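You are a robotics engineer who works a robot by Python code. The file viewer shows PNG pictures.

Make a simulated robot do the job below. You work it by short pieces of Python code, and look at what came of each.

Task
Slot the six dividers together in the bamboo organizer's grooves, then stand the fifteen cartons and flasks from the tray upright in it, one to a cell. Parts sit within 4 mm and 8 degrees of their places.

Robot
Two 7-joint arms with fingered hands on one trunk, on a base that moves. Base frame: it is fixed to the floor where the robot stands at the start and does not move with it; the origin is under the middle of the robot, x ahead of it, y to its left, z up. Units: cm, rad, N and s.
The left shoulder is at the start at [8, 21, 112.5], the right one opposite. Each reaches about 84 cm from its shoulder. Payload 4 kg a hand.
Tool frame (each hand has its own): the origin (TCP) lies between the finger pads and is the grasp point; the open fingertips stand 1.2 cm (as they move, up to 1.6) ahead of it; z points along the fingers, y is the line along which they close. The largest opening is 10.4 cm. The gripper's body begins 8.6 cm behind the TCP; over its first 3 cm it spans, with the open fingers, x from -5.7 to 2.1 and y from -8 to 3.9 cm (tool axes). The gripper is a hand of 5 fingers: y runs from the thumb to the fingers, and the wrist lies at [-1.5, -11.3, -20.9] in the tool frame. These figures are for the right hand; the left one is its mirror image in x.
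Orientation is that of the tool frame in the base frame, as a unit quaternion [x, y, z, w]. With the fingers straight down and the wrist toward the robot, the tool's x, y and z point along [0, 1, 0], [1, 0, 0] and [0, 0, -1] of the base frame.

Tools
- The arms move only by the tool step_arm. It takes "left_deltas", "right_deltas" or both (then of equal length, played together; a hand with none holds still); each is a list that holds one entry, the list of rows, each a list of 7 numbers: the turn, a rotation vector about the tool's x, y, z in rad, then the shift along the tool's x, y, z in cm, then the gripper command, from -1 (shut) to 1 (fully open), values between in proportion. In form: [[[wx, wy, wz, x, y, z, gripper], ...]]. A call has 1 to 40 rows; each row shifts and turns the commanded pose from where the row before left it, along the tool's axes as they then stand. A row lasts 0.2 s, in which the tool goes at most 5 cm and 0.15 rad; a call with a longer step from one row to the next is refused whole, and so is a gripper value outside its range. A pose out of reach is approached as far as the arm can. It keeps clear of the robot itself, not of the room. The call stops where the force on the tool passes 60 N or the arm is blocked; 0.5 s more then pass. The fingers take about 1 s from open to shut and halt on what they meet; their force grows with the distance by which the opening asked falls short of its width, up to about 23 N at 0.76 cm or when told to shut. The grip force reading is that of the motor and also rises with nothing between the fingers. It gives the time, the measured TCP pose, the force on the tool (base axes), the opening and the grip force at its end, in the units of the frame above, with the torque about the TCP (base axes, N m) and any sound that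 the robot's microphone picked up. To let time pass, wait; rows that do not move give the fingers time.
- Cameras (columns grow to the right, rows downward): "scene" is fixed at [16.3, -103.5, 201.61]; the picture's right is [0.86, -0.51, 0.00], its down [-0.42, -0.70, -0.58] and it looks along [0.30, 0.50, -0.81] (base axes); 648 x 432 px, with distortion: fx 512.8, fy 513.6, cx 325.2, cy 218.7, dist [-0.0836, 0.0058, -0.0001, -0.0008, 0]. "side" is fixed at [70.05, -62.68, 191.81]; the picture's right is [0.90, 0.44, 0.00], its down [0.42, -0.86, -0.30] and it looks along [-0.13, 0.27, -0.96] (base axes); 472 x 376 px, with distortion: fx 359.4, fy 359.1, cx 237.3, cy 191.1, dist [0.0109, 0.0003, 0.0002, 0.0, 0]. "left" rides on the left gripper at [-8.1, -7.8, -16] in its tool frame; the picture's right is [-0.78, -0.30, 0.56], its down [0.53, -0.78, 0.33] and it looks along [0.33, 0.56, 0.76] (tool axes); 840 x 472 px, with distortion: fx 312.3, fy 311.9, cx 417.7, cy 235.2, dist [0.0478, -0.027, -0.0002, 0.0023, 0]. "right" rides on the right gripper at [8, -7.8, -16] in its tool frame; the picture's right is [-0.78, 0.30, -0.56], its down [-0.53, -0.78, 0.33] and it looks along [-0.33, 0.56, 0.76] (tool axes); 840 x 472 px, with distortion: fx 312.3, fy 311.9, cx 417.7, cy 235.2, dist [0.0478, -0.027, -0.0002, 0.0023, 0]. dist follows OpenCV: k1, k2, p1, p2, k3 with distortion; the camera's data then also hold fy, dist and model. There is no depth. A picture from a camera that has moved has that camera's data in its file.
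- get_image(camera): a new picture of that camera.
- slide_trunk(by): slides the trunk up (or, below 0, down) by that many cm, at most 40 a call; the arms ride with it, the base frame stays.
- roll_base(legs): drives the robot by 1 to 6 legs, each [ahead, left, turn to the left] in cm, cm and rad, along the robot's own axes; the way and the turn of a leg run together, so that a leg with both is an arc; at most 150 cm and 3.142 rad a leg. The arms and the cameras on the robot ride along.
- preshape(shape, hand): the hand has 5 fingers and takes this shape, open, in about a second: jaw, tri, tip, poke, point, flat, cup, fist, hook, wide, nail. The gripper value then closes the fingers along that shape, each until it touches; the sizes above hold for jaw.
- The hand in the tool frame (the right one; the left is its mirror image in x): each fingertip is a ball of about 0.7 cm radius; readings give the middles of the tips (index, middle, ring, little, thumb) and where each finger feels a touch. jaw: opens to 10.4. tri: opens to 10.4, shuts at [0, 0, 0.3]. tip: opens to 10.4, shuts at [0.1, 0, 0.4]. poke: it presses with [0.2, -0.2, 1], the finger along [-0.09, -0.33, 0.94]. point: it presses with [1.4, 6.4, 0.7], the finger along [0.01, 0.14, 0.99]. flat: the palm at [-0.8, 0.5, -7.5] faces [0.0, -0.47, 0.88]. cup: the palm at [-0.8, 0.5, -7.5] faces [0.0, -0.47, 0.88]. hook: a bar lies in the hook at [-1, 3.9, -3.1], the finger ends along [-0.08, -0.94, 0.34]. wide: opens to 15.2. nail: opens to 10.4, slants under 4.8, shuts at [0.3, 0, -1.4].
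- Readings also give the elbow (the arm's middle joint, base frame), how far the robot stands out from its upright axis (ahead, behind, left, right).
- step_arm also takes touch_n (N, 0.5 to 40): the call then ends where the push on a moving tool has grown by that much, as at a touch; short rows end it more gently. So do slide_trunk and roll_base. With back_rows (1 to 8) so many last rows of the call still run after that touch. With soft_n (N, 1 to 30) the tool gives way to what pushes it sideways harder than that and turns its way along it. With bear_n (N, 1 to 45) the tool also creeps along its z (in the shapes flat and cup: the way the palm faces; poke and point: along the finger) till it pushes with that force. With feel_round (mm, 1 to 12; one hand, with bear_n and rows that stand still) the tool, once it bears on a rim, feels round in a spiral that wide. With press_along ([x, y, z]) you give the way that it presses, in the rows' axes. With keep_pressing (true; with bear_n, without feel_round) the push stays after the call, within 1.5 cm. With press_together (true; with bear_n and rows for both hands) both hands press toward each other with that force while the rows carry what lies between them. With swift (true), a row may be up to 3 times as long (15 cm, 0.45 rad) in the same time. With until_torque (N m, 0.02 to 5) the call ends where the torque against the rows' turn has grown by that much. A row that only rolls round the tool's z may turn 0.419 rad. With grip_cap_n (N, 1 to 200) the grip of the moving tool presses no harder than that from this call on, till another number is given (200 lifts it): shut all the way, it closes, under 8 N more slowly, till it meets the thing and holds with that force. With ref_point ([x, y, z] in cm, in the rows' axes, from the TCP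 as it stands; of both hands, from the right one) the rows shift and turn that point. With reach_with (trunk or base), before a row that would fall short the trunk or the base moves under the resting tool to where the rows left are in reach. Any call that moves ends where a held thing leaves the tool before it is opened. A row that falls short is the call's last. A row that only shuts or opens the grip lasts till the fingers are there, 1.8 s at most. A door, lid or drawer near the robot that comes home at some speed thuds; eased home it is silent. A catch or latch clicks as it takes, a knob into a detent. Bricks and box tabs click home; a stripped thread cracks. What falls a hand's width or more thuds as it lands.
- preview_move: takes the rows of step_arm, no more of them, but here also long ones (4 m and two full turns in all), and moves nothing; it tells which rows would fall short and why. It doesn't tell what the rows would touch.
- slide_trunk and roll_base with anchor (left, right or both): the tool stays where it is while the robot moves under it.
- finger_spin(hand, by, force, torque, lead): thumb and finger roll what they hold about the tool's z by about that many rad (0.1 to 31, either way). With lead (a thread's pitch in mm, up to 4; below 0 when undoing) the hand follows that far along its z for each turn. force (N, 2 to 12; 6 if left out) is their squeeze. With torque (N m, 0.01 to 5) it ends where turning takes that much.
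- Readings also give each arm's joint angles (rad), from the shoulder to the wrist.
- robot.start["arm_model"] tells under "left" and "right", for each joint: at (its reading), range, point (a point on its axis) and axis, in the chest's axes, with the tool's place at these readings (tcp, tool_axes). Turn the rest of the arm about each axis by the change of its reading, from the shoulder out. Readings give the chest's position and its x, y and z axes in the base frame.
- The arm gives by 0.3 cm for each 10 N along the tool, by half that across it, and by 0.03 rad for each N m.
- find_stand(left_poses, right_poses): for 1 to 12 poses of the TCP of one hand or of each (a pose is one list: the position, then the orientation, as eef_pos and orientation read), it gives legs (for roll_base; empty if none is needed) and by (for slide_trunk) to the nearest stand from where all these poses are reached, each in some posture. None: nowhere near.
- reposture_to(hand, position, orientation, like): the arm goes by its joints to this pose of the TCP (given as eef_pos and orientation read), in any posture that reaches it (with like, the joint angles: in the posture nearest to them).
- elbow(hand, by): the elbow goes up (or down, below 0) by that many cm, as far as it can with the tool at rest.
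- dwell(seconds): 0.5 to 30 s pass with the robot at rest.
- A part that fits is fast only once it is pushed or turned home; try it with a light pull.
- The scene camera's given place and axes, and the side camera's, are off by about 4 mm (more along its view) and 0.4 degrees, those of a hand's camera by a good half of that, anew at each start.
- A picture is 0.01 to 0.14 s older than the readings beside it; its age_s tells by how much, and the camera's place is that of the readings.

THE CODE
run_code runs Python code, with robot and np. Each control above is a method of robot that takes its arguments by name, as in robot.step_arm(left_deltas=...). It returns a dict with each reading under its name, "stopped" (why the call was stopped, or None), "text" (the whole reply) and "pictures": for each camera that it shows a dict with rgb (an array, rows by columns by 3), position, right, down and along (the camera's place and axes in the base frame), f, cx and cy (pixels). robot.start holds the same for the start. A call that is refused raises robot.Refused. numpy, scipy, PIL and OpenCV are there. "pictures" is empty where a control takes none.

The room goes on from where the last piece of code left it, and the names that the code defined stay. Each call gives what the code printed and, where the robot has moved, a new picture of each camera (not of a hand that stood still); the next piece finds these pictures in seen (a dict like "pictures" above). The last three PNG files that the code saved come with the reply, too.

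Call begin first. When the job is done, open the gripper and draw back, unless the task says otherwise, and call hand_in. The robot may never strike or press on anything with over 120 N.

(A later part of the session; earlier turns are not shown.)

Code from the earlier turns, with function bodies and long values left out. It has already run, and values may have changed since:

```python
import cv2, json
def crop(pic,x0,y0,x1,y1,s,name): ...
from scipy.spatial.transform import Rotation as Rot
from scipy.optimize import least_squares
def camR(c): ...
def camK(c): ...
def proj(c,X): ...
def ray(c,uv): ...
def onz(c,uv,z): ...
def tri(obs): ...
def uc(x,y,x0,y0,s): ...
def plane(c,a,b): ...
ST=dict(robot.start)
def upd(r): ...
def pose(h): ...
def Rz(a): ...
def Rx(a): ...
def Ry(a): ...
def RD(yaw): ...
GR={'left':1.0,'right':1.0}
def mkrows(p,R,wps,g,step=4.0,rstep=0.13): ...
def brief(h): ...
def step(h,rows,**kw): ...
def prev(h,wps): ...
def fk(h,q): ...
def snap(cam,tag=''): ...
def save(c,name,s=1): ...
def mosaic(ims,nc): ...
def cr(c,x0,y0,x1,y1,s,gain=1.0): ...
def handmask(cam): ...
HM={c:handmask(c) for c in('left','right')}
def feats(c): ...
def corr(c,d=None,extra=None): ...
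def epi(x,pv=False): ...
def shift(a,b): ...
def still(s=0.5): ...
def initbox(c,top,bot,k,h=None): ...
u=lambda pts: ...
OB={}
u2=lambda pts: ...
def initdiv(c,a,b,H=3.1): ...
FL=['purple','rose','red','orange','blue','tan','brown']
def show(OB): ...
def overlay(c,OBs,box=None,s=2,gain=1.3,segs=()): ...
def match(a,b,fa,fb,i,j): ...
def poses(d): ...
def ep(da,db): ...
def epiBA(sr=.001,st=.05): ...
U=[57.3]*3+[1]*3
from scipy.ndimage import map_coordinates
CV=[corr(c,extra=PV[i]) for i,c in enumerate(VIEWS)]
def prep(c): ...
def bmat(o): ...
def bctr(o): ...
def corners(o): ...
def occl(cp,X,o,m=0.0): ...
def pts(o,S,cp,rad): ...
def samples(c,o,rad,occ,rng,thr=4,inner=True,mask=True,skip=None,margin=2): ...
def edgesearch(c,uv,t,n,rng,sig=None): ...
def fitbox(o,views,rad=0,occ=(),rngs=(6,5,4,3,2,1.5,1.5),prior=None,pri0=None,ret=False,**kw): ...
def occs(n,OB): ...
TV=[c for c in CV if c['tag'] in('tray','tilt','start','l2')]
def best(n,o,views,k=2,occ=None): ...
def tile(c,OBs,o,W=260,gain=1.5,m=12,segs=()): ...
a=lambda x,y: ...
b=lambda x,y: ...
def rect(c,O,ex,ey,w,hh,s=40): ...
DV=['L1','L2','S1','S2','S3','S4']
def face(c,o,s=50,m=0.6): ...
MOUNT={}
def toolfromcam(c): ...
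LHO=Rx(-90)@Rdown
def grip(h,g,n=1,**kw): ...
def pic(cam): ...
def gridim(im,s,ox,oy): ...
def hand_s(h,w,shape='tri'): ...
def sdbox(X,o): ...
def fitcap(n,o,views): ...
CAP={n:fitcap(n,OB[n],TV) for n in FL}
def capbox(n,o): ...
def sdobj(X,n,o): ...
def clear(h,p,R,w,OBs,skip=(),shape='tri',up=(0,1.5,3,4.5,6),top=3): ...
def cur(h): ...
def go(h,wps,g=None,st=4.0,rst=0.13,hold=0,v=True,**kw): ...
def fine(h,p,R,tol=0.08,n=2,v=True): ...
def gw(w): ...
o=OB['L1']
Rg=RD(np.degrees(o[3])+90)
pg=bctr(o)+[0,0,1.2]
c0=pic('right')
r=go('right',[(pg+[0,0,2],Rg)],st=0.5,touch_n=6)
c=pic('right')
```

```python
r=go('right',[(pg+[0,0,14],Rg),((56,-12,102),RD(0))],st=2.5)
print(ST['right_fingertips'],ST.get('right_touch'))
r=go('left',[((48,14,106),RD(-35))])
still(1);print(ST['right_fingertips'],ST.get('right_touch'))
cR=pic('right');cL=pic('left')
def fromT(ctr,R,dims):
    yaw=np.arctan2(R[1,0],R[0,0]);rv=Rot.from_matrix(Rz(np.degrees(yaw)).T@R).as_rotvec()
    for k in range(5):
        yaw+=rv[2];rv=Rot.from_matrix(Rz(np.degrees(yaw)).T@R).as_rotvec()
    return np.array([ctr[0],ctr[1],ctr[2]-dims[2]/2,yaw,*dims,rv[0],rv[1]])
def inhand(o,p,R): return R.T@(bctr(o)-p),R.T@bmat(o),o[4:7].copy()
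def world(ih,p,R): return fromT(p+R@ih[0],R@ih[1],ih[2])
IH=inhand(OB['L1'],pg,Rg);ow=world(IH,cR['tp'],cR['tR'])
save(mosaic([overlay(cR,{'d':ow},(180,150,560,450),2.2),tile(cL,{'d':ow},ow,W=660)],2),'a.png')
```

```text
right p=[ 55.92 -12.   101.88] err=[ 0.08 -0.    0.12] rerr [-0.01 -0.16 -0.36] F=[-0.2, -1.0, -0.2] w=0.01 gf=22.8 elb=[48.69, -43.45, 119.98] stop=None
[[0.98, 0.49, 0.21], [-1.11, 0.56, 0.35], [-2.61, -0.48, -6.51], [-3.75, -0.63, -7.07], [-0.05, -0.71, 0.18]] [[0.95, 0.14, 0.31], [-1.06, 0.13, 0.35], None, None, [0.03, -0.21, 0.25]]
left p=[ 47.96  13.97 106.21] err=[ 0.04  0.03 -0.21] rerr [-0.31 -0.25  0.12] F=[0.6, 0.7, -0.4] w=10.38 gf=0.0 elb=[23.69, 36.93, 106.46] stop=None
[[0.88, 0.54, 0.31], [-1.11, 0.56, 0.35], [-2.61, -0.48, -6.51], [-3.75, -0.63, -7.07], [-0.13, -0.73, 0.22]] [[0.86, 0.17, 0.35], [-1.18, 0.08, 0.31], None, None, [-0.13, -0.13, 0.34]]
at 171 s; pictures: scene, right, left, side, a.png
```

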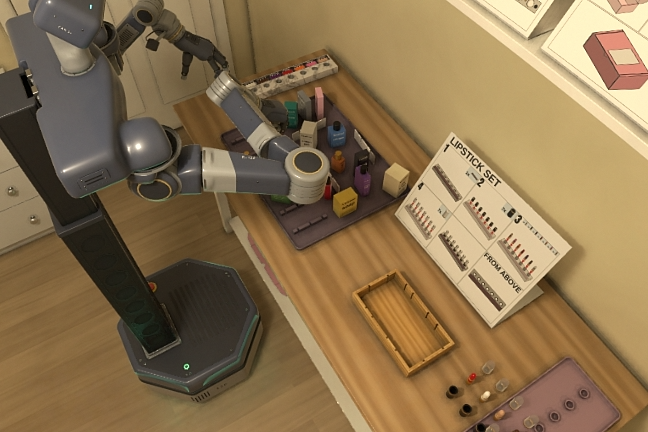

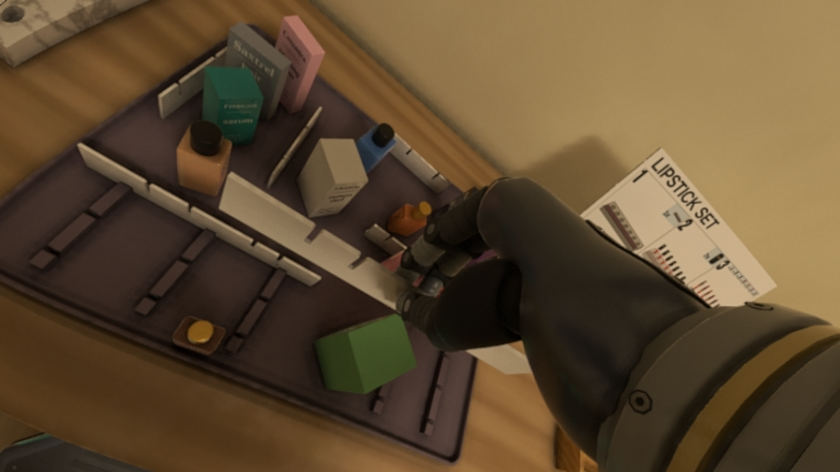

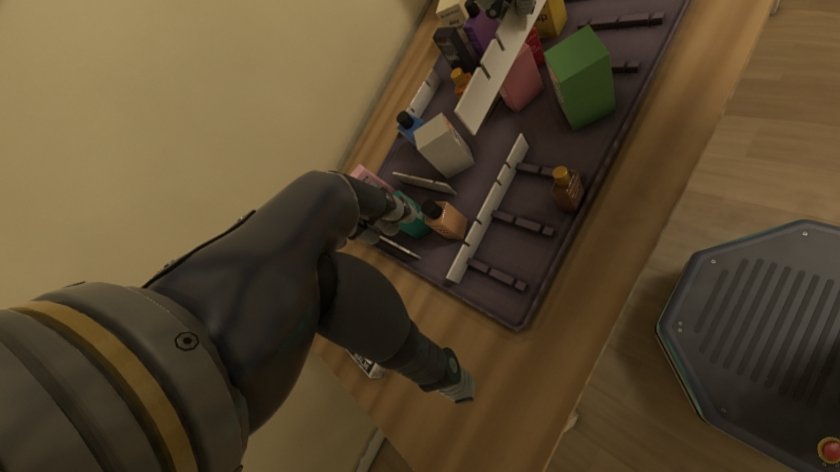

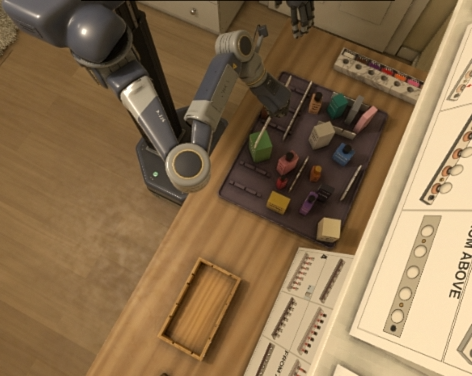

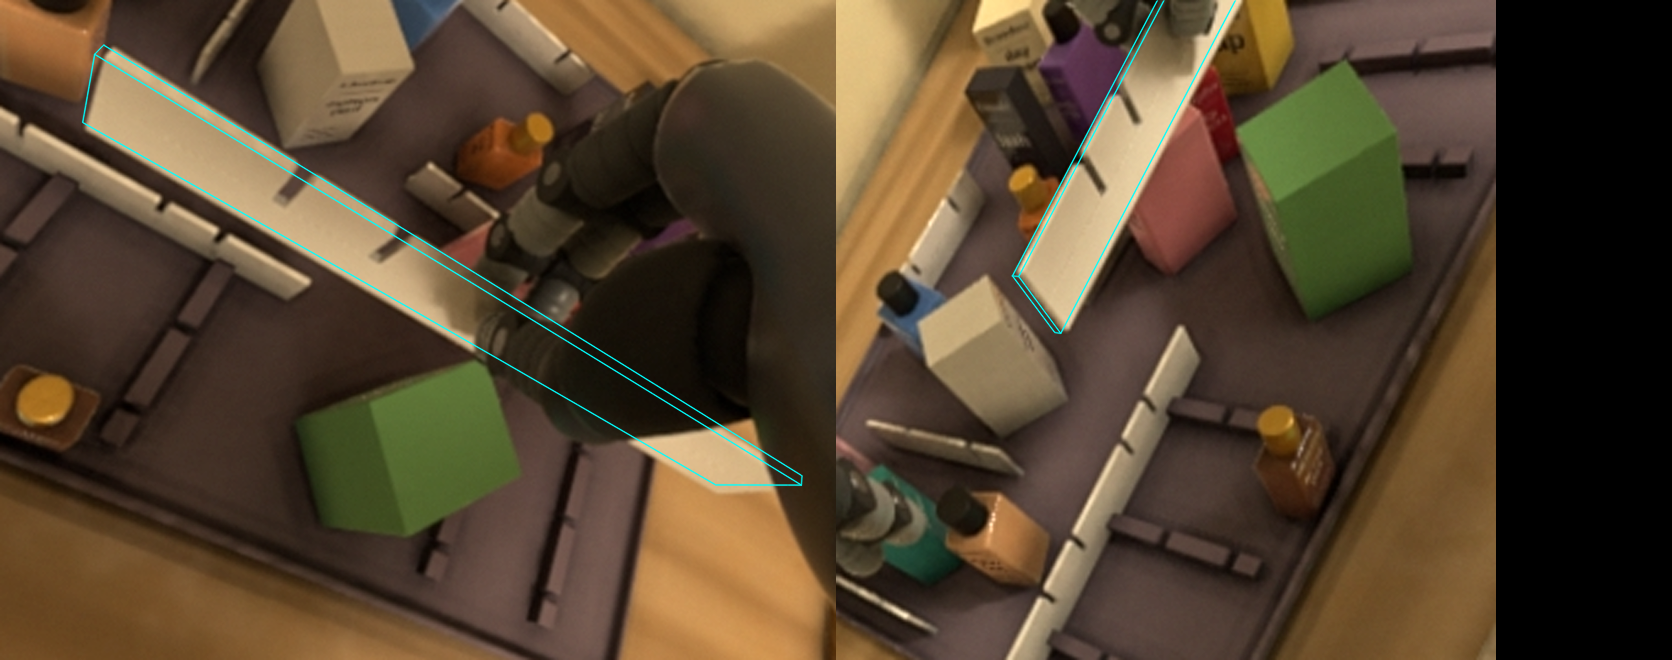

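```python
EX,EY,EZ=np.eye(3)
def bodymask(cam):
    m=np.full((472,840),255,np.uint8)
    poly=np.array([(472,200),(500,172),(545,178),(600,222),(720,298),(790,300),(840,318),(840,472),(590,472),(545,420),(515,345),(470,255)])
    if cam=='left': poly=poly*[-1,1]+[835,0]
    cv2.fillPoly(m,[poly.astype(np.int32)],0);return m
BM={c:bodymask(c) for c in('left','right')}
def spheres(h):
    p,R=pose(h);sh=ST[h+'_shape'];S=hand_s(h,max(ST[h+'_gripper_width'],0),'tip' if sh in('tip','nail') else 'tri')
    return np.c_[p+S[:,:3]@R.T,S[:,3]]
def pic(cam):
    c=dict(robot.get_image(camera=cam)['pictures'][cam]);c['cam']=cam
    c2=corr(c)
    if cam in MOUNT: c2['tp'],c2['tR']=toolfromcam(c)
    S=np.vstack([spheres('left'),spheres('right')]);c2['sph']=S[np.linalg.norm(S[:,:3]-c2['position'],axis=1)>S[:,3]+3.5]
    return c2
def sphocc(c,X,m=0.25):
    if 'sph' not in c: return np.zeros(len(X),bool)
    S=c['sph'];d=X-c['position'];L=np.linalg.norm(d,axis=1);d=d/L[:,None];v=S[:,:3]-c['position']
    t=np.minimum(d@v.T,L[:,None]);d2=(v**2).sum(1)-2*t*(d@v.T)+t**2
    return ((d2<(S[:,3]+m)**2)&(t>0)).any(1)
def mkmodel(segs,boxes,ds=0.25):
    # segs: (A,B,n1,n2,mode) mode 0: silhouette only, 1: any face visible, 2: both faces visible (concave)
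    P=[];
    for k,(A,B,n1,n2,mode) in enumerate(segs):
        A=np.array(A,float);B=np.array(B,float);L=np.linalg.norm(B-A);e=min(0.18,L*0.4);n=max(1,int((L-2*e)/ds)+1)
        for s in (np.linspace(e,L-e,n) if n>1 else [L/2]): P.append(np.r_[A+(B-A)*s/L,(B-A)/L,n1,n2,mode,k])
    return dict(P=np.array(P),boxes=np.array(boxes,float),segs=segs)
def lbocc(cl,Xl,boxes,m):
    d=(Xl-cl)[:,None,:];d=np.where(np.abs(d)<1e-9,1e-9,d)
    t1=(boxes[None,:,0]-m-cl)/d;t2=(boxes[None,:,1]+m-cl)/d
    tn=np.minimum(t1,t2).max(2);tf=np.maximum(t1,t2).min(2)
    return ((tn<tf)&(tn<1)&(tf>0)).any(1)
def msamp(c,M,T,others,rng,thr=4,sig=None):
    p,R=T;P=M['P'];cl=(c['position']-p)@R;v=cl-P[:,:3];v/=np.linalg.norm(v,axis=1,keepdims=True)
    a=(v*P[:,6:9]).sum(1);b=(v*P[:,9:12]).sum(1);f1=a>0;f2=b>0
    ok=np.where(P[:,12]==0,f1^f2,np.where(P[:,12]==1,f1|f2,f1&f2))
    idx=np.where(ok)[0];idx=idx[~lbocc(cl,P[idx,:3]+v[idx]*0.03,M['boxes'],-0.004)]
    X=p+P[idx,:3]@R.T;xc=(X-c['position'])@camR(c).T
    ok=(xc[:,2]>3)&(np.hypot(xc[:,0],xc[:,1])/np.maximum(xc[:,2],1e-3)<1.65)&~sphocc(c,X)
    for M2,(p2,R2) in others: ok&=~lbocc((c['position']-p2)@R2,(X-p2)@R2,M2['boxes'],0.12)
    idx=idx[ok];X=X[ok]
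    if not len(idx): return None
    uv=proj(c,X);t=proj(c,X+0.01*P[idx,3:6]@R.T)-uv;tl=np.linalg.norm(t,axis=1,keepdims=True);t/=tl;n=np.c_[-t[:,1],t[:,0]]
    Hh,Ww=c['rgb'].shape[:2]
    ok=(uv[:,0]>rng+3)&(uv[:,0]<Ww-rng-4)&(uv[:,1]>rng+3)&(uv[:,1]<Hh-rng-4)
    idx,uv,t,n,tl=idx[ok],uv[ok],t[ok],n[ok],tl[ok]
    if c['cam'] in BM:
        ok=(BM if 'sph' in c else HM)[c['cam']][uv[:,1].astype(int),uv[:,0].astype(int)]>0;idx,uv,t,n,tl=idx[ok],uv[ok],t[ok],n[ok],tl[ok]
    if not len(idx): return None
    off,g=edgesearch(c,uv,t,n,rng,sig);ok=g>thr
    wt=np.minimum(g/12,1)*np.minimum(tl[:,0]/0.01*0.25/2.5,1)
    return (idx[ok],(uv+off[:,None]*n)[ok],n[ok],wt[ok]) if ok.any() else None
def orgmodel(g):
    Lx,Ly,H,gw_,gd=g[:5];gx=g[5:7];gy=g[7:11];W=0.85;segs=[];boxes=[]
    for ax,half,other,gs in((0,Lx/2,Ly/2,gy),(1,Ly/2,Lx/2,gx)):
        e=np.eye(3)[ax];t=np.eye(3)[1-ax]
        for s in(-1,1):
            cuts=[-other]+[x for q in sorted(gs) for x in(q-gw_/2,q+gw_/2)]+[other];w0=s*half*e
            for a,b in zip(cuts[::2],cuts[1::2]):
                segs.append((w0+a*t,w0+b*t,EZ,-s*e,1));segs.append((w0+a*t-H*EZ,w0+b*t-H*EZ,EZ,-s*e,2))
                A=w0+a*t-H*EZ;B=w0+s*gd*e+b*t;boxes.append((np.minimum(A,B),np.maximum(A,B)))
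            for q in gs:
                for s2 in(-1,1):
                    A=w0+(q+s2*gw_/2)*t
                    segs.append((A,A-(H-.3)*EZ,-s*e,-s2*t,0));segs.append((A,A+s*gd*e,EZ,-s2*t,1))
                segs.append((w0+s*gd*e+(q-gw_/2)*t,w0+s*gd*e+(q+gw_/2)*t,EZ,-s*e,1))
            A=w0+s*gd*e-(other+W)*t-(H+.5)*EZ;B=w0+s*W*e+(other+W)*t;boxes.append((np.minimum(A,B),np.maximum(A,B)))
    return mkmodel(segs,boxes,0.25)
def Tadd(T,d): return T[0]+d[3:],Rot.from_rotvec(d[:3]).as_matrix()@T[1]
def cadd(c,d):
    c2=dict(c);R=camR(c)@Rot.from_rotvec(d[:3]).as_matrix().T;c2['position']=c['position']+d[3:];c2['right'],c2['down'],c2['along']=R;return c2
def jointfit(objs,views,rngs=(4,3,2,1.5,1.2),vs=(.0007,.045),px=0.6):
    # objs: list of dict(M,T,sd(6)); returns new Ts, views
    no=len(objs);x=np.zeros(6*(no+len(views)))
    pw=1/np.concatenate([np.array(o['sd'],float) for o in objs]+[np.array([vs[0]]*3+[vs[1]]*3)]*len(views))
    for c in views: prep(c)
    for rng in rngs:
        Ts=[Tadd(o['T'],x[6*i:6*i+6]) for i,o in enumerate(objs)];cs=[cadd(c,x[6*(no+j):6*(no+j)+6]) for j,c in enumerate(views)]
        E=[];Js=[];Ws=[];tag=[];S_={}
        for j,c in enumerate(cs):
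            for i,o in enumerate(objs):
                if o.get('occ'): continue
                s=msamp(c,o['M'],Ts[i],[(q['M'],Ts[k]) for k,q in enumerate(objs) if k!=i],rng)
                if s is None: continue
                S_[i,j]=s
                X=Ts[i][0]+o['M']['P'][s[0],:3]@Ts[i][1].T;uv=proj(c,X)
                G=np.stack([((proj(c,X+np.eye(3)[k]*1e-3)-uv)*s[2]).sum(1)/1e-3 for k in range(3)],1)
                Jm=np.zeros((len(X),len(x)));Jm[:,6*i:6*i+6]=np.c_[np.cross(X-Ts[i][0],G),G];Jm[:,6*(no+j):6*(no+j)+6]=-np.c_[np.cross(X-c['position'],G),G]
                E.append(((uv-s[1])*s[2]).sum(1));Js.append(Jm);Ws.append(s[3]);tag+=[i*100+j]*len(X)
        e=np.concatenate(E);Jm=np.vstack(Js);w0=np.concatenate(Ws);dx=np.zeros(len(x));tag=np.array(tag)
        for it in range(6):
            r_=e+Jm@dx;w=w0/(1+(r_/max(.35,rng/3.5))**2)/px**2
            H=Jm.T@(w[:,None]*Jm)+np.diag(pw**2);dx-=np.linalg.solve(H,Jm.T@(w*r_)+pw**2*(x+dx))
        x+=dx
    Ts=[Tadd(o['T'],x[6*i:6*i+6]) for i,o in enumerate(objs)];cs=[cadd(c,x[6*(no+j):6*(no+j)+6]) for j,c in enumerate(views)]
    q={int(t):(int((tag==t).sum()),round(float(np.median(np.abs(r_[tag==t]))),2)) for t in np.unique(tag)}
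    return Ts,cs,dict(q=q,x=x.reshape(-1,6),sd=np.sqrt(np.diag(np.linalg.inv(H))).reshape(-1,6),S=S_,C=np.linalg.inv(H))
def msegs(c,M,T):
    p,R=T;cl=(c['position']-p)@R;out=[]
    for A,B,n1,n2,mode in M['segs']:
        m=(np.array(A)+B)/2;v=cl-m;f1=v@n1>0;f2=v@n2>0
        if ((f1 or f2) if mode<2 else (f1 and f2)) and not lbocc(cl,(m+v/np.linalg.norm(v)*.03)[None],M['boxes'],-0.004)[0]: out.append((p+R@A,p+R@B))
    return out
OG=np.array([12.17,22.73,3.6,.42,.42,-2.22,3.71,6.97,4.04,-2.33,-6.03]);OT=(np.array([60.69,-68.55,84.2]),Rz(-0.3))
ov=[CV[i] for i in(4,5,6,7,8,9)]
for it in range(5):
    OM=orgmodel(OG)
    (OT,),cs,inf=jointfit([dict(M=OM,T=OT,sd=[1e-5,1e-5,.01,.2,.2,.2])],ov,rngs=(2.5,2,1.5) if it==0 else (1.5,1.5))
    def res(g):
        M=orgmodel(g);k=OM['P'][:,13].astype(int);A0=np.array([s[0] for s in OM['segs']])[k];B0=np.array([s[1] for s in OM['segs']])[k];f=np.linalg.norm(OM['P'][:,:3]-A0,axis=1)/np.linalg.norm(B0-A0,axis=1)
        A=np.array([s[0] for s in M['segs']])[k];B=np.array([s[1] for s in M['segs']])[k];Pl=A+(B-A)*f[:,None]
        return np.concatenate([((proj(cs[j],OT[0]+Pl[s[0]]@OT[1].T)-s[1])*s[2]).sum(1)*np.sqrt(s[3]) for (i,j),s in inf['S'].items()])
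    OG=least_squares(res,OG,loss='cauchy',f_scale=.4).x
print(OG,OT[0],np.degrees(Rot.from_matrix(OT[1]).as_rotvec()),inf['q']);print(inf['x']*U)
OM=orgmodel(OG)
save(overlay(cs[1],{},(0,100,380,470),4,1.2,msegs(cs[1],OM,OT)),'a.png')
```

```text
[12.165 22.739  3.543  0.351  0.387 -2.144  3.746  6.939  4.047 -2.35  -6.028] [ 60.631 -68.524  84.235] [ 0.     0.    -0.413] {0: (489, 0.19), 1: (526, 0.16), 2: (432, 0.16), 3: (374, 0.26), 4: (360, 0.18), 5: (332, 0.14)}
[[ 0.    -0.    -0.     0.    -0.    -0.001]
 [-0.018 -0.048  0.014  0.015  0.008 -0.021]
 [-0.001  0.028  0.028 -0.002  0.039  0.001]
 [-0.019  0.037 -0.015 -0.006 -0.024 -0.008]
 [-0.044  0.013 -0.05  -0.008 -0.026 -0.002]
 [-0.012 -0.024  0.009  0.004  0.001  0.021]
 [-0.006 -0.004  0.015 -0.004  0.003  0.009]]
at 171 s; pictures: a.png
```

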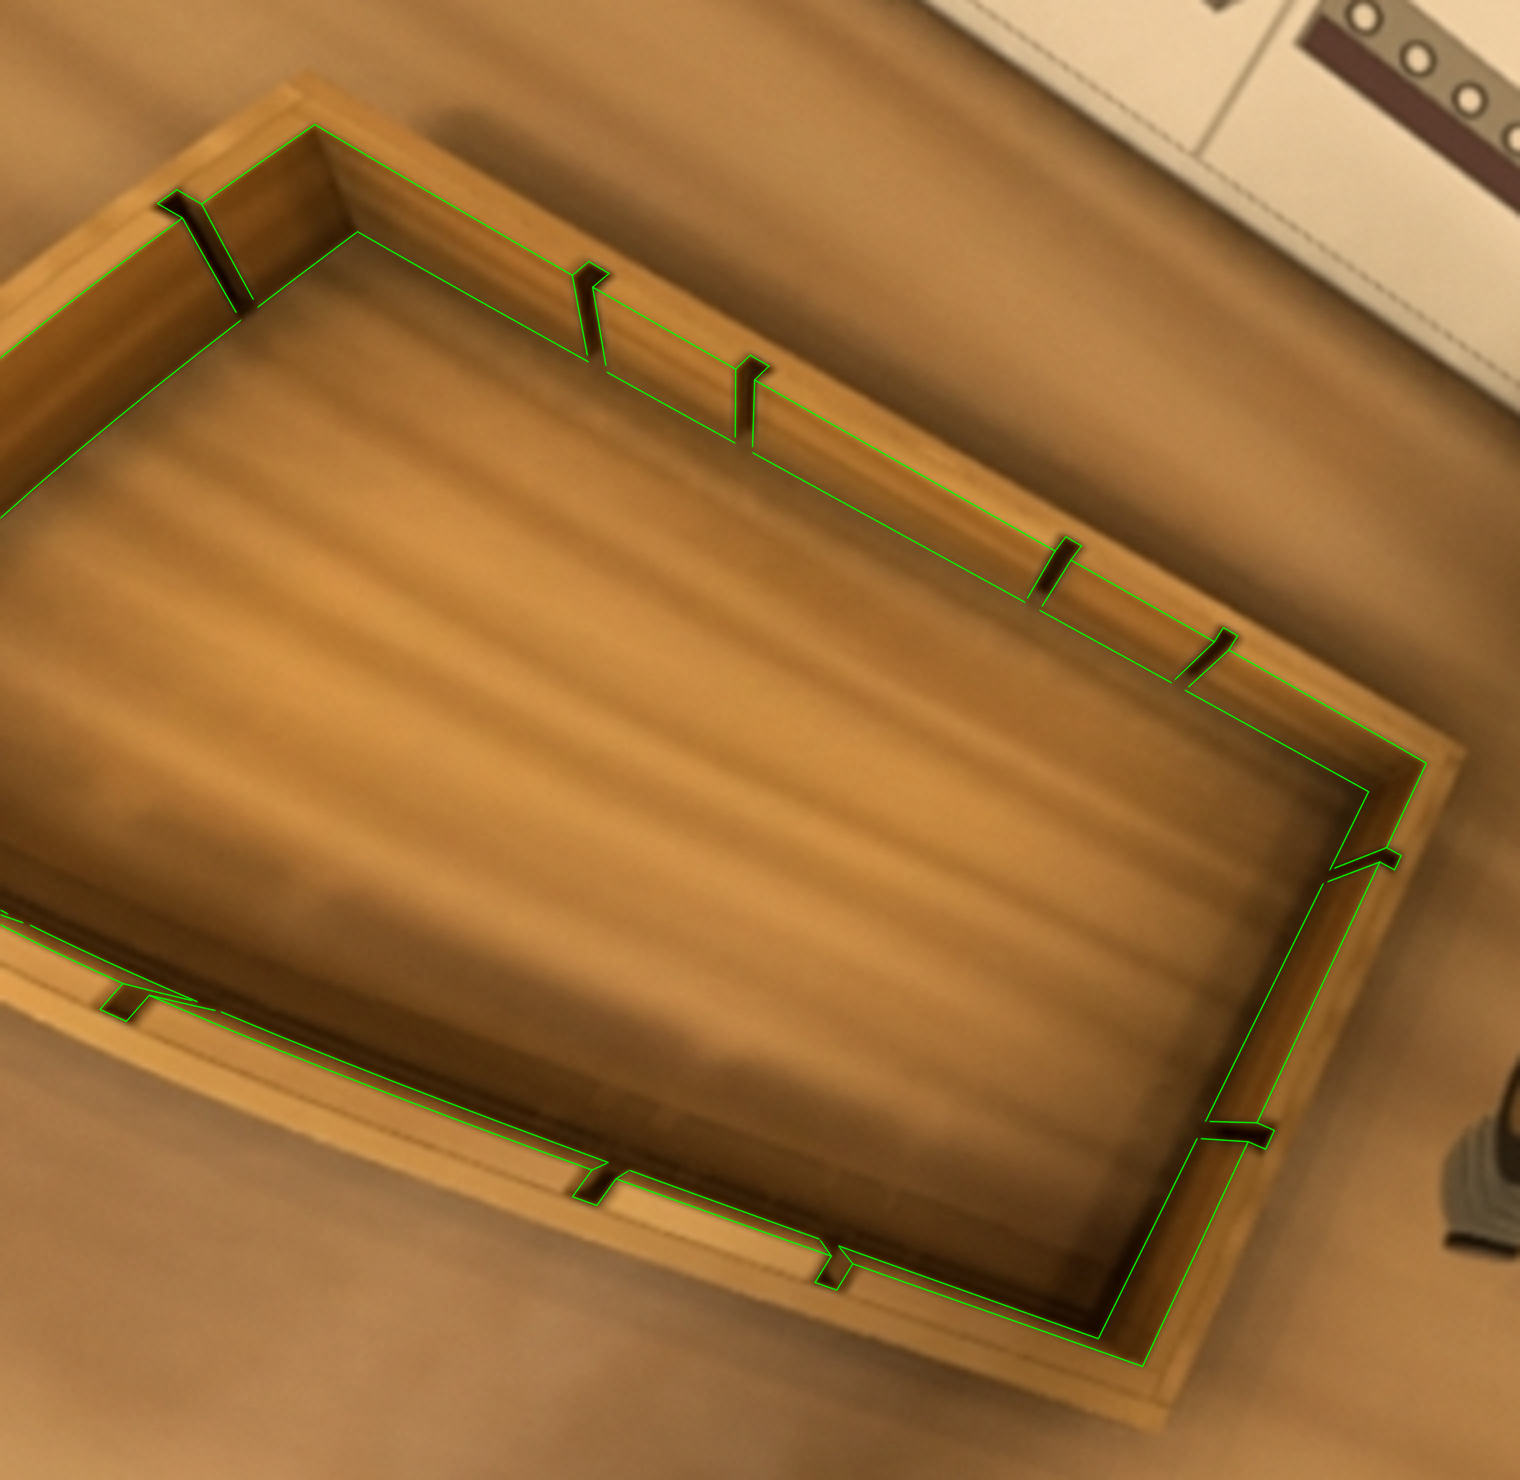

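```python
def divmodel(L,ns,H=3.6,t=0.3,nw=0.36):
    segs=[];boxes=[((-L/2,-t/2,-H/2),(L/2,t/2,0))];cuts=[-L/2]+[x for q in sorted(ns) for x in(q-nw/2,q+nw/2)]+[L/2]
    for s in(-1,1):
        y=s*t/2
        segs.append(((-L/2,y,-H/2),(L/2,y,-H/2),s*EY,-EZ,0))
        for a,b in zip(cuts[::2],cuts[1::2]):
            segs.append(((a,y,H/2),(b,y,H/2),s*EY,EZ,0))
            segs.append(((a,y,-H/2 if a==-L/2 else .25),(a,y,H/2-.1),s*EY,-EX,0));segs.append(((b,y,-H/2 if b==L/2 else .25),(b,y,H/2-.1),s*EY,EX,0))
            if s==1: boxes.append(((a,-t/2,0),(b,t/2,H/2)))
    M=mkmodel(segs,boxes,0.25);M['L']=L;return M
ML=divmodel(23.45,OG[7:11]);MS=divmodel(12.86,OG[5:7])
def rel(T,p,R): return R.T@(T[0]-p),R.T@T[1]
def ab(Tr,p,R): return p+R@Tr[0],R@Tr[1]
def eul(R): return np.degrees(Rot.from_matrix(R).as_rotvec())
TH=rel((bctr(OB['L1']),Rz(90)),pg,Rg);TH0=TH
T0=ab(TH,cR['tp'],cR['tR'])
Ts,cs,inf=jointfit([dict(M=ML,T=T0,sd=[.1,.2,.1,.3,.3,.3])],[cR,cL],rngs=(7,6,5,4,3,2,1.5))
TH=rel(Ts[0],cR['tp'],cR['tR']);print(TH[0],eul(TH[1]@TH0[1].T),inf['q'],inf['sd'][0]*U)
save(mosaic([overlay(cs[0],{},(200,150,560,400),2.4,1.2,msegs(cs[0],ML,Ts[0])),overlay(cs[1],{},(420,0,570,150),4,1.2,msegs(cs[1],ML,Ts[0]))],2),'a.png')
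upd(robot.preshape(shape='tri',hand='left'));grip('left',gw(1.3))
r=upd(robot.roll_base(legs=[[0,-42,0]]));print(r['stopped'],ST['robot x, y, heading'])
r=go('right',[((58.5,-68.5,94),RD(0))],st=3)
r=go('left',[((60,-38,104),RD(-60)),((67.8,-49,97),RD(-80))],st=3)
```

```text
[-0.158 -0.144  1.217] [3.809 0.194 0.123] {0: (134, 0.12), 1: (129, 0.13)} [0.129 0.142 0.073 0.039 0.037 0.044]
None [13.97, -50.64, -0.002]
right p=[ 58.46 -68.53  93.95] err=[0.04 0.03 0.05] rerr [-0.2  -0.16 -0.02] F=[-0.8, 0.2, -0.3] w=0.06 gf=23.4 elb=[35.39, -97.73, 118.26] stop=None
left p=[ 67.99 -49.16  96.93] err=[-0.19  0.16  0.07] rerr [-0.18 -0.29 -0.12] F=[0.2, 1.2, 0.5] w=1.5 gf=0.0 elb=[46.31, -17.66, 110.82] stop=None
at 182 s; pictures: scene, right, left, side, a.png
```

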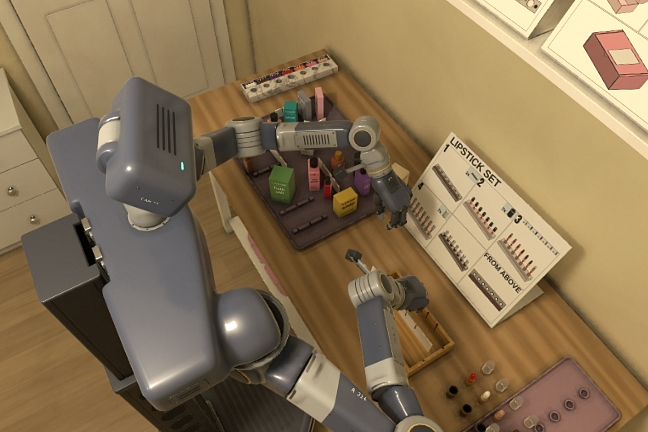

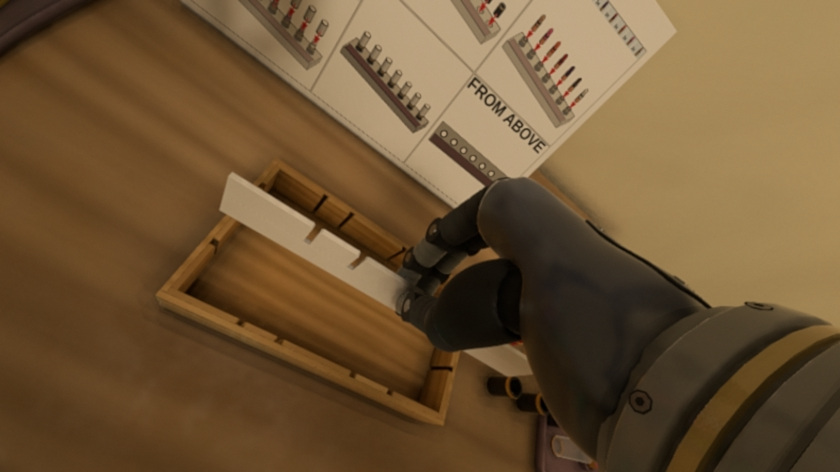

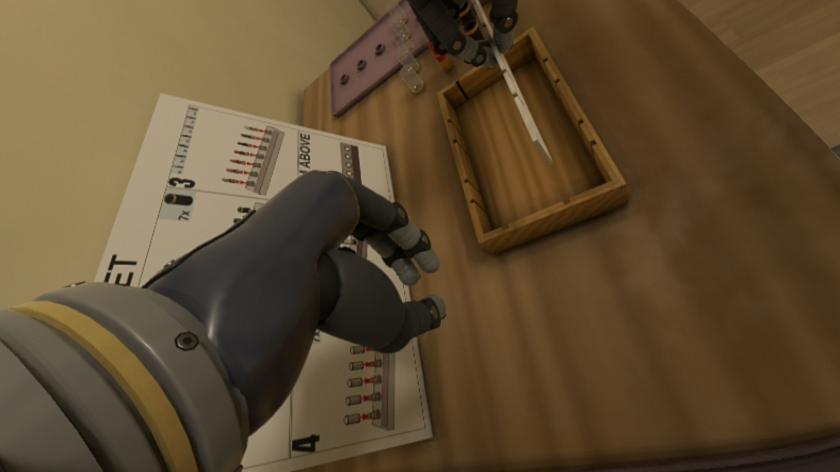

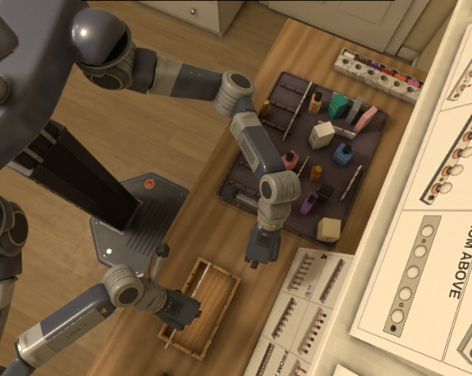

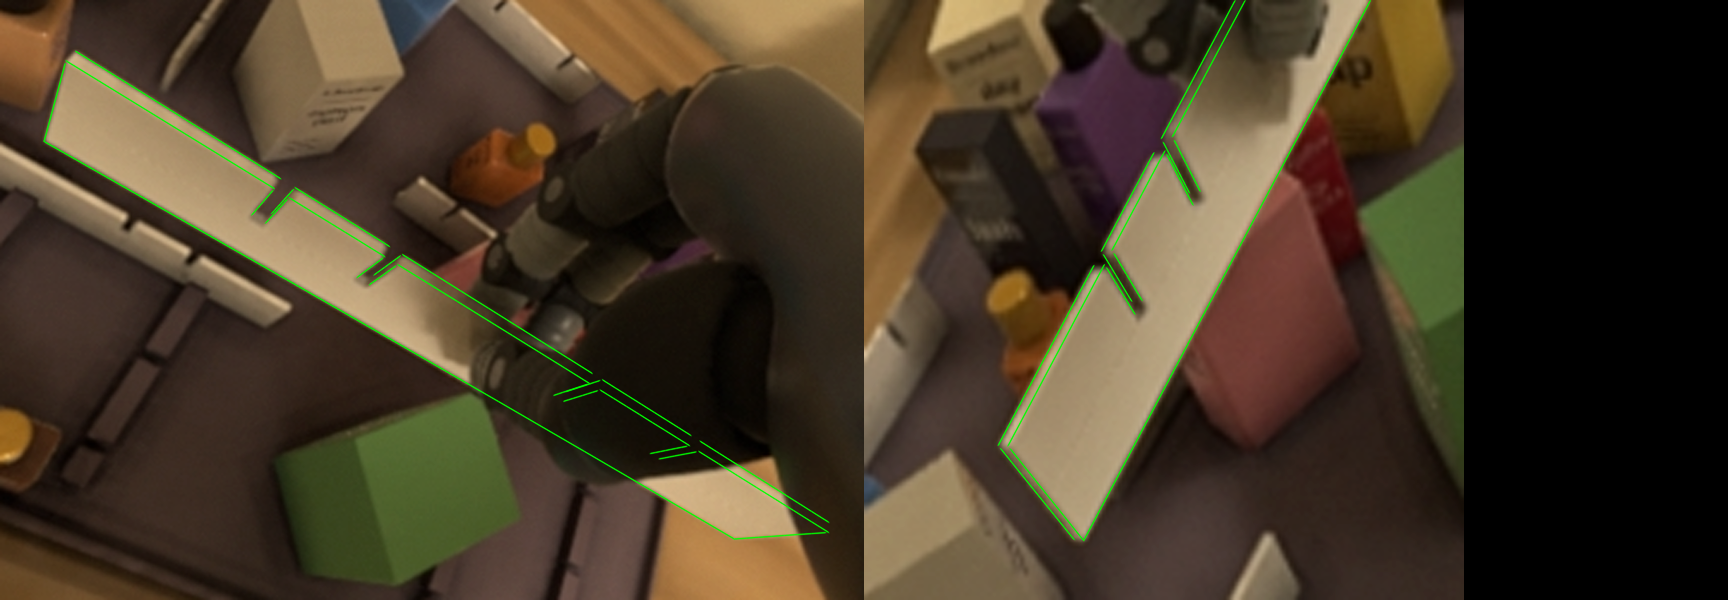

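```python
PLACED={}   # name -> (model, pose relative to the organizer)
def orgT(Tl): return ab(Tl,*OT)
def meas(h,M,cams=('right','left'),sd=(.02,.02,.02,.1,.1,.1),osd=.04,rngs=(4,3,2,1.5,1.2),v=True):
    global TH,OT,LAST
    vs=[pic(k) for k in cams];ch=vs[cams.index(h)];T0=ab(TH,ch['tp'],ch['tR'])
    objs=[dict(M=OM,T=OT,sd=[1e-5,1e-5,osd/15,osd,osd,.01]),dict(M=M,T=T0,sd=sd)]+[dict(M=m,T=orgT(t),sd=[1e-4]*6,occ=True) for m,t in PLACED.values()]
    Ts,cs,inf=jointfit(objs,vs,rngs)
    Tr=rel(Ts[1],*Ts[0]);OT=Ts[0]
    TH=rel(Ts[1],ch['tp'],ch['tR'])
    LAST=(cs,Ts,inf,M)
    if v: print('  rel',Tr[0].round(3),'org',OT[0].round(2),eul(OT[1])[2].round(2),inf['q'])
    return Tr
def err(Tr,Tg,L,ax=0):
    ends=[Tr[0]+Tr[1]@[s*L/2,0,0]-(Tg[0]+Tg[1]@[s*L/2,0,0]) for s in(1,-1)]
    return f"d={(Tr[0]-Tg[0]).round(3)} rot={eul(Tr[1]@Tg[1].T).round(2)} ends {ends[0].round(2)} {ends[1].round(2)}"
def tool_for(Tg):
    pw,Rw=orgT(Tg);R=Rw@TH[1].T;return pw-R@TH[0],R
def relmove(h,Tr,Tg,st=1.0,rst=.05,hold=1,**kw):
    # move the held thing from Tr to Tg (both in the organizer frame), by a pure relative step
    def tl(T): R=T[1]@TH[1].T;return T[0]-R@TH[0],R
    p0,R0=tl(Tr);p1,R1=tl(Tg)
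    return step(h,mkrows(p0,R0,[(p1,R1)],GR[h],st,rst)+[[0,0,0,0,0,0,GR[h]]]*hold,**kw)
def showlast(name='a.png',W=800):
    cs,Ts,inf,M=LAST;ims=[]
    o=fromT(Ts[1][0],Ts[1][1],[M.get('L',8)+2,3,6])
    for c in cs: ims.append(tile(c,{},o,W=W,gain=1.3,m=10,segs=msegs(c,M,Ts[1])))
    save(mosaic(ims,2),name)
Tg=lambda dz:(np.array([OG[5],0,-1.8+dz]),Rz(90))
still();Tr=meas('right',ML);print(TH[0],eul(TH[1]@TH0[1].T))
go('right',[tool_for(Tg(4.6))],st=1.5);still()
for k in range(3):
    Tr=meas('right',ML);print(err(Tr,Tg(4.0),23.45))
    relmove('right',Tr,Tg(4.0));still()
Tr=meas('right',ML);print(err(Tr,Tg(4.0),23.45));showlast()
```

```text
rel [-2.264 -0.225  8.462] org [ 60.61 -68.55  84.24] -0.42 {0: (361, 0.16), 1: (555, 0.2), 100: (140, 0.09), 101: (166, 0.11)}
[-0.222 -0.078  1.261] [ 5.361 -0.533  0.627]
right p=[ 58.46 -68.39  88.23] err=[-0.04  0.07  0.07] rerr [ 0.09 -0.02 -0.17] F=[-0.1, 0.5, -0.4] w=0.01 gf=23.5 elb=[33.63, -97.46, 113.84] stop=None
  rel [-2.161  0.008  2.753] org [ 60.64 -68.57  84.24] -0.39 {0: (312, 0.18), 1: (453, 0.24), 100: (112, 0.18), 101: (119, 0.47)}
d=[-0.017  0.008  0.553] rot=[-3.5   0.95  1.63] ends [-0.36 -0.02 -0.16] [0.32 0.03 1.27]
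  rel [-2.053  0.021  2.244] org [ 60.6  -68.57  84.24] -0.43 {0: (292, 0.18), 1: (453, 0.23), 100: (47, 0.39), 101: (86, 0.74)}
d=[0.091 0.021 0.044] rot=[ 0.99 -0.71 -0.91] ends [0.28 0.02 0.25] [-0.09  0.02 -0.16]
  rel [-2.264  0.1    2.337] org [ 60.61 -68.57  84.24] -0.46 {0: (304, 0.17), 1: (456, 0.22), 100: (82, 0.64), 101: (109, 0.39)}
d=[-0.121  0.1    0.137] rot=[ 1.03 -1.4  -1.97] ends [0.28 0.09 0.35] [-0.52  0.11 -0.08]
  rel [-2.147 -0.017  2.027] org [ 60.62 -68.54  84.24] -0.43 {0: (303, 0.17), 1: (452, 0.24), 100: (137, 0.08), 101: (160, 0.09)}
d=[-0.004 -0.017 -0.173] rot=[0.65 0.84 0.03] ends [-0.01 -0.02 -0.04] [ 0.   -0.02 -0.31]
at 190 s; pictures: scene, right, side, a.png
```

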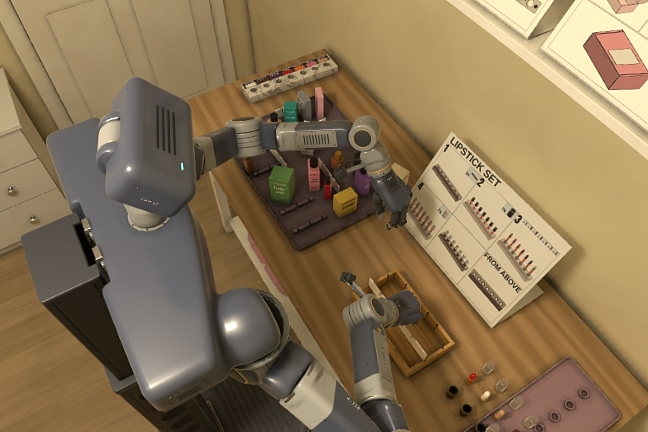

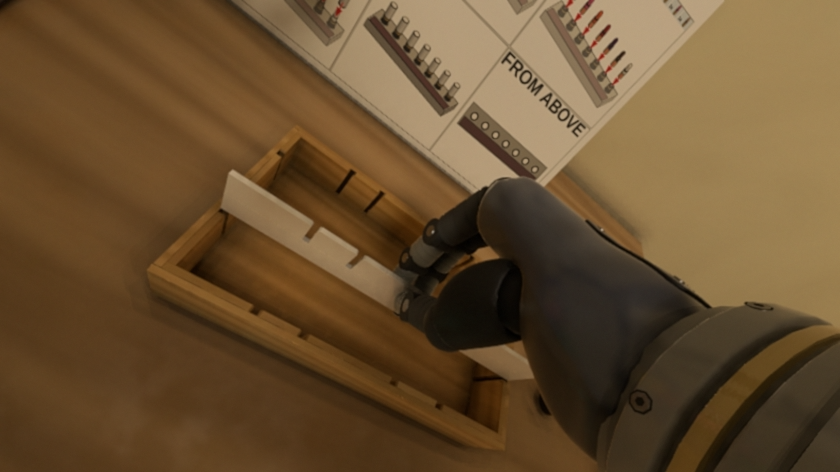

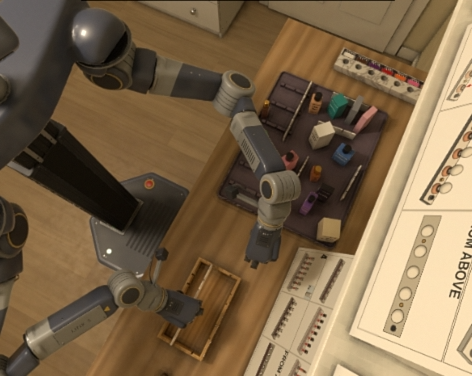

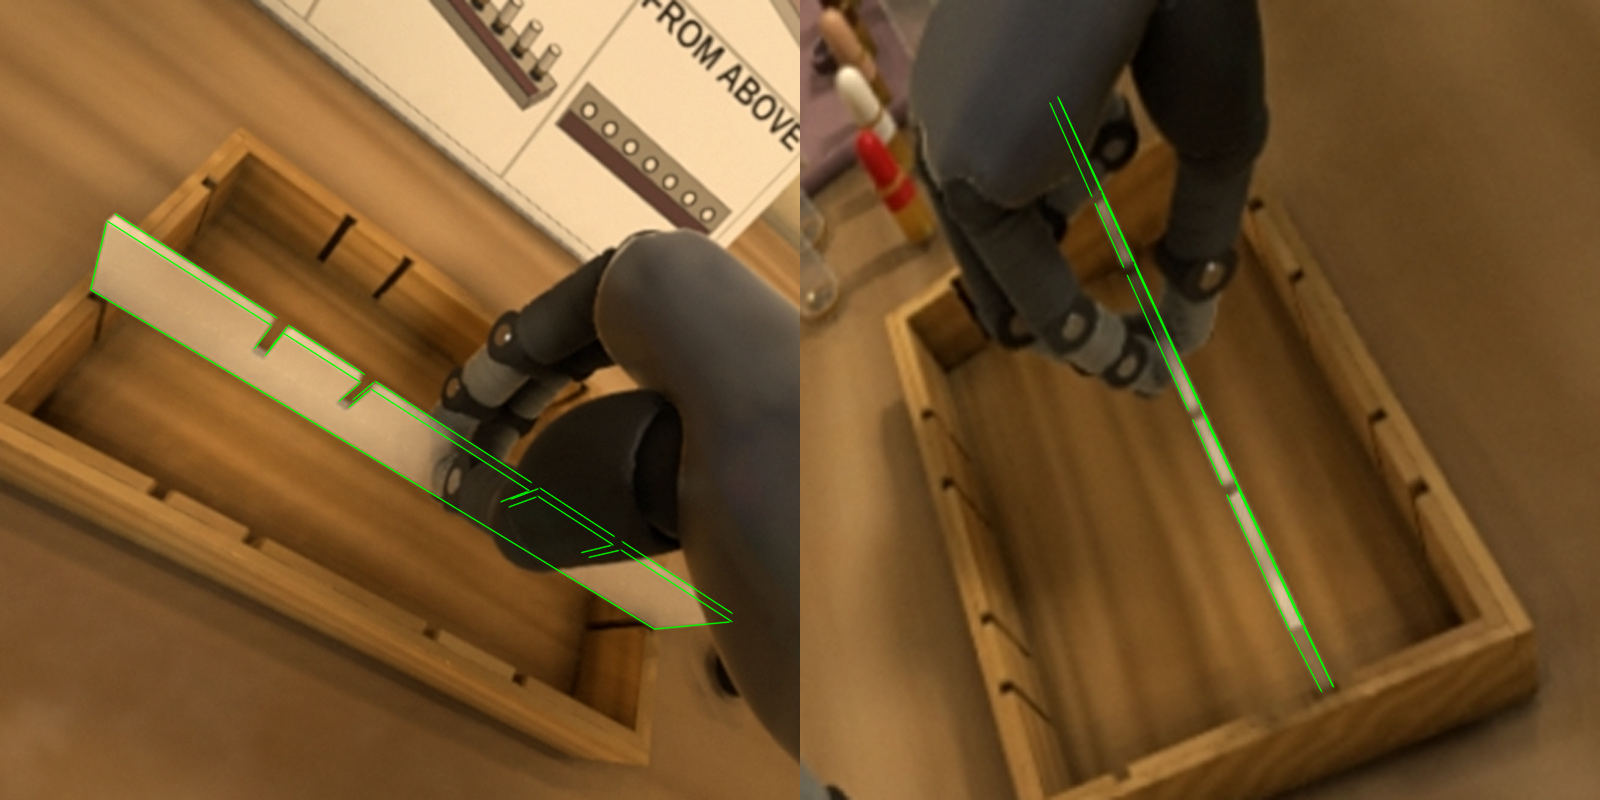

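```python
def ihs(): return f"{TH[0].round(3)} {eul(TH[1]@TH0[1].T).round(2)} tips {np.array(ST['right_fingertips'])[[0,1,4]].ravel()} gf {ST['right_grip_force']}"
print(ihs())
RNG=(8,6,5,4,3,2,1.5,1.2)
step('right',[[0,0,0,0,0,-.5,-1]]*2);still()
for k in range(3):
    Tr=meas('right',ML,rngs=RNG,sd=(.05,.05,.05,.15,.15,.15));print(ihs());still(3)
for k in range(4):
    step('right',[[0,0,0,0,0.3*(-1)**k,0,-1],[0,0,0,0,0,0,-1]]);still()
    Tr=meas('right',ML,rngs=RNG,sd=(.05,.05,.05,.15,.15,.15));print(ihs());print(err(Tr,Tg(5.0),23.45))
```

```text
[-0.202 -0.181  1.15 ] [ 5.   -1.36  2.06] tips [ 0.86  0.49  0.33 -0.65  0.36  0.39 -0.02 -0.72  0.28] gf 23.4
  rel [-2.269 -0.043  3.071] org [ 60.68 -68.57  84.24] -0.4 {0: (305, 0.18), 1: (476, 0.24), 100: (138, 0.08), 101: (162, 0.12)}
[-0.105 -0.295  1.154] [ 5.07 -1.43  2.07] tips [ 0.86  0.49  0.33 -0.65  0.36  0.39 -0.02 -0.72  0.28] gf 22.7
  rel [-2.267 -0.019  3.096] org [ 60.7  -68.59  84.24] -0.41 {0: (303, 0.18), 1: (472, 0.23), 100: (140, 0.1), 101: (163, 0.15)}
[-0.091 -0.269  1.132] [ 5.09 -0.9   2.98] tips [ 0.85  0.48  0.33 -0.8   0.43  0.36  0.16 -0.71  0.22] gf 23.0
  rel [-2.268 -0.019  3.096] org [ 60.71 -68.59  84.24] -0.41 {0: (302, 0.17), 1: (475, 0.23), 100: (140, 0.11), 101: (163, 0.14)}
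[-0.096 -0.26   1.134] [ 5.08 -0.9   2.98] tips [ 0.85  0.48  0.33 -0.8   0.43  0.36  0.16 -0.71  0.22] gf 23.2
  rel [-1.972  0.05   3.124] org [ 60.64 -68.6   84.24] -0.47 {0: (309, 0.17), 1: (466, 0.23), 100: (136, 0.1), 101: (157, 0.16)}
[-0.077 -0.114  1.186] [ 5.06 -0.8   2.88] tips [ 0.85  0.48  0.33 -0.8   0.43  0.36  0.16 -0.71  0.22] gf 22.9
d=[ 0.172  0.05  -0.076] rot=[ 1.26  0.89 -0.82] ends [0.34 0.05 0.18] [ 0.    0.05 -0.33]
  rel [-2.236  0.024  3.135] org [ 60.67 -68.6   84.23] -0.44 {0: (313, 0.18), 1: (476, 0.23), 100: (139, 0.1), 101: (162, 0.12)}
[-0.082 -0.226  1.106] [ 5.26 -0.79  2.1 ] tips [ 0.93  0.55  0.34 -0.81  0.44  0.34  0.16 -0.71  0.22] gf 23.0
d=[-0.092  0.024 -0.065] rot=[ 1.15  1.05 -0.04] ends [-0.08  0.02  0.17] [-0.1   0.03 -0.3 ]
  rel [-1.949  0.008  3.092] org [ 60.63 -68.58  84.23] -0.38 {0: (315, 0.16), 1: (473, 0.24), 100: (138, 0.1), 101: (161, 0.16)}
[-0.116 -0.144  1.114] [ 5.31 -0.82  2.12] tips [ 0.93  0.55  0.34 -0.81  0.44  0.34  0.16 -0.71  0.22] gf 23.6
d=[ 0.195  0.008 -0.108] rot=[ 1.12  1.1  -0.01] ends [0.2  0.01 0.12] [ 0.19  0.01 -0.34]
  rel [-2.238  0.025  3.025] org [ 60.63 -68.6   84.23] -0.4 {0: (317, 0.17), 1: (477, 0.22), 100: (136, 0.09), 101: (159, 0.09)}
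[-0.062 -0.168  1.159] [ 5.33 -0.86  2.14] tips [ 0.93  0.55  0.34 -0.81  0.44  0.34  0.16 -0.71  0.22] gf 23.1
d=[-0.095  0.025 -0.175] rot=[ 1.12  1.05 -0.04] ends [-0.09  0.02  0.05] [-0.1   0.03 -0.4 ]
at 204 s; pictures: scene, right, side
```

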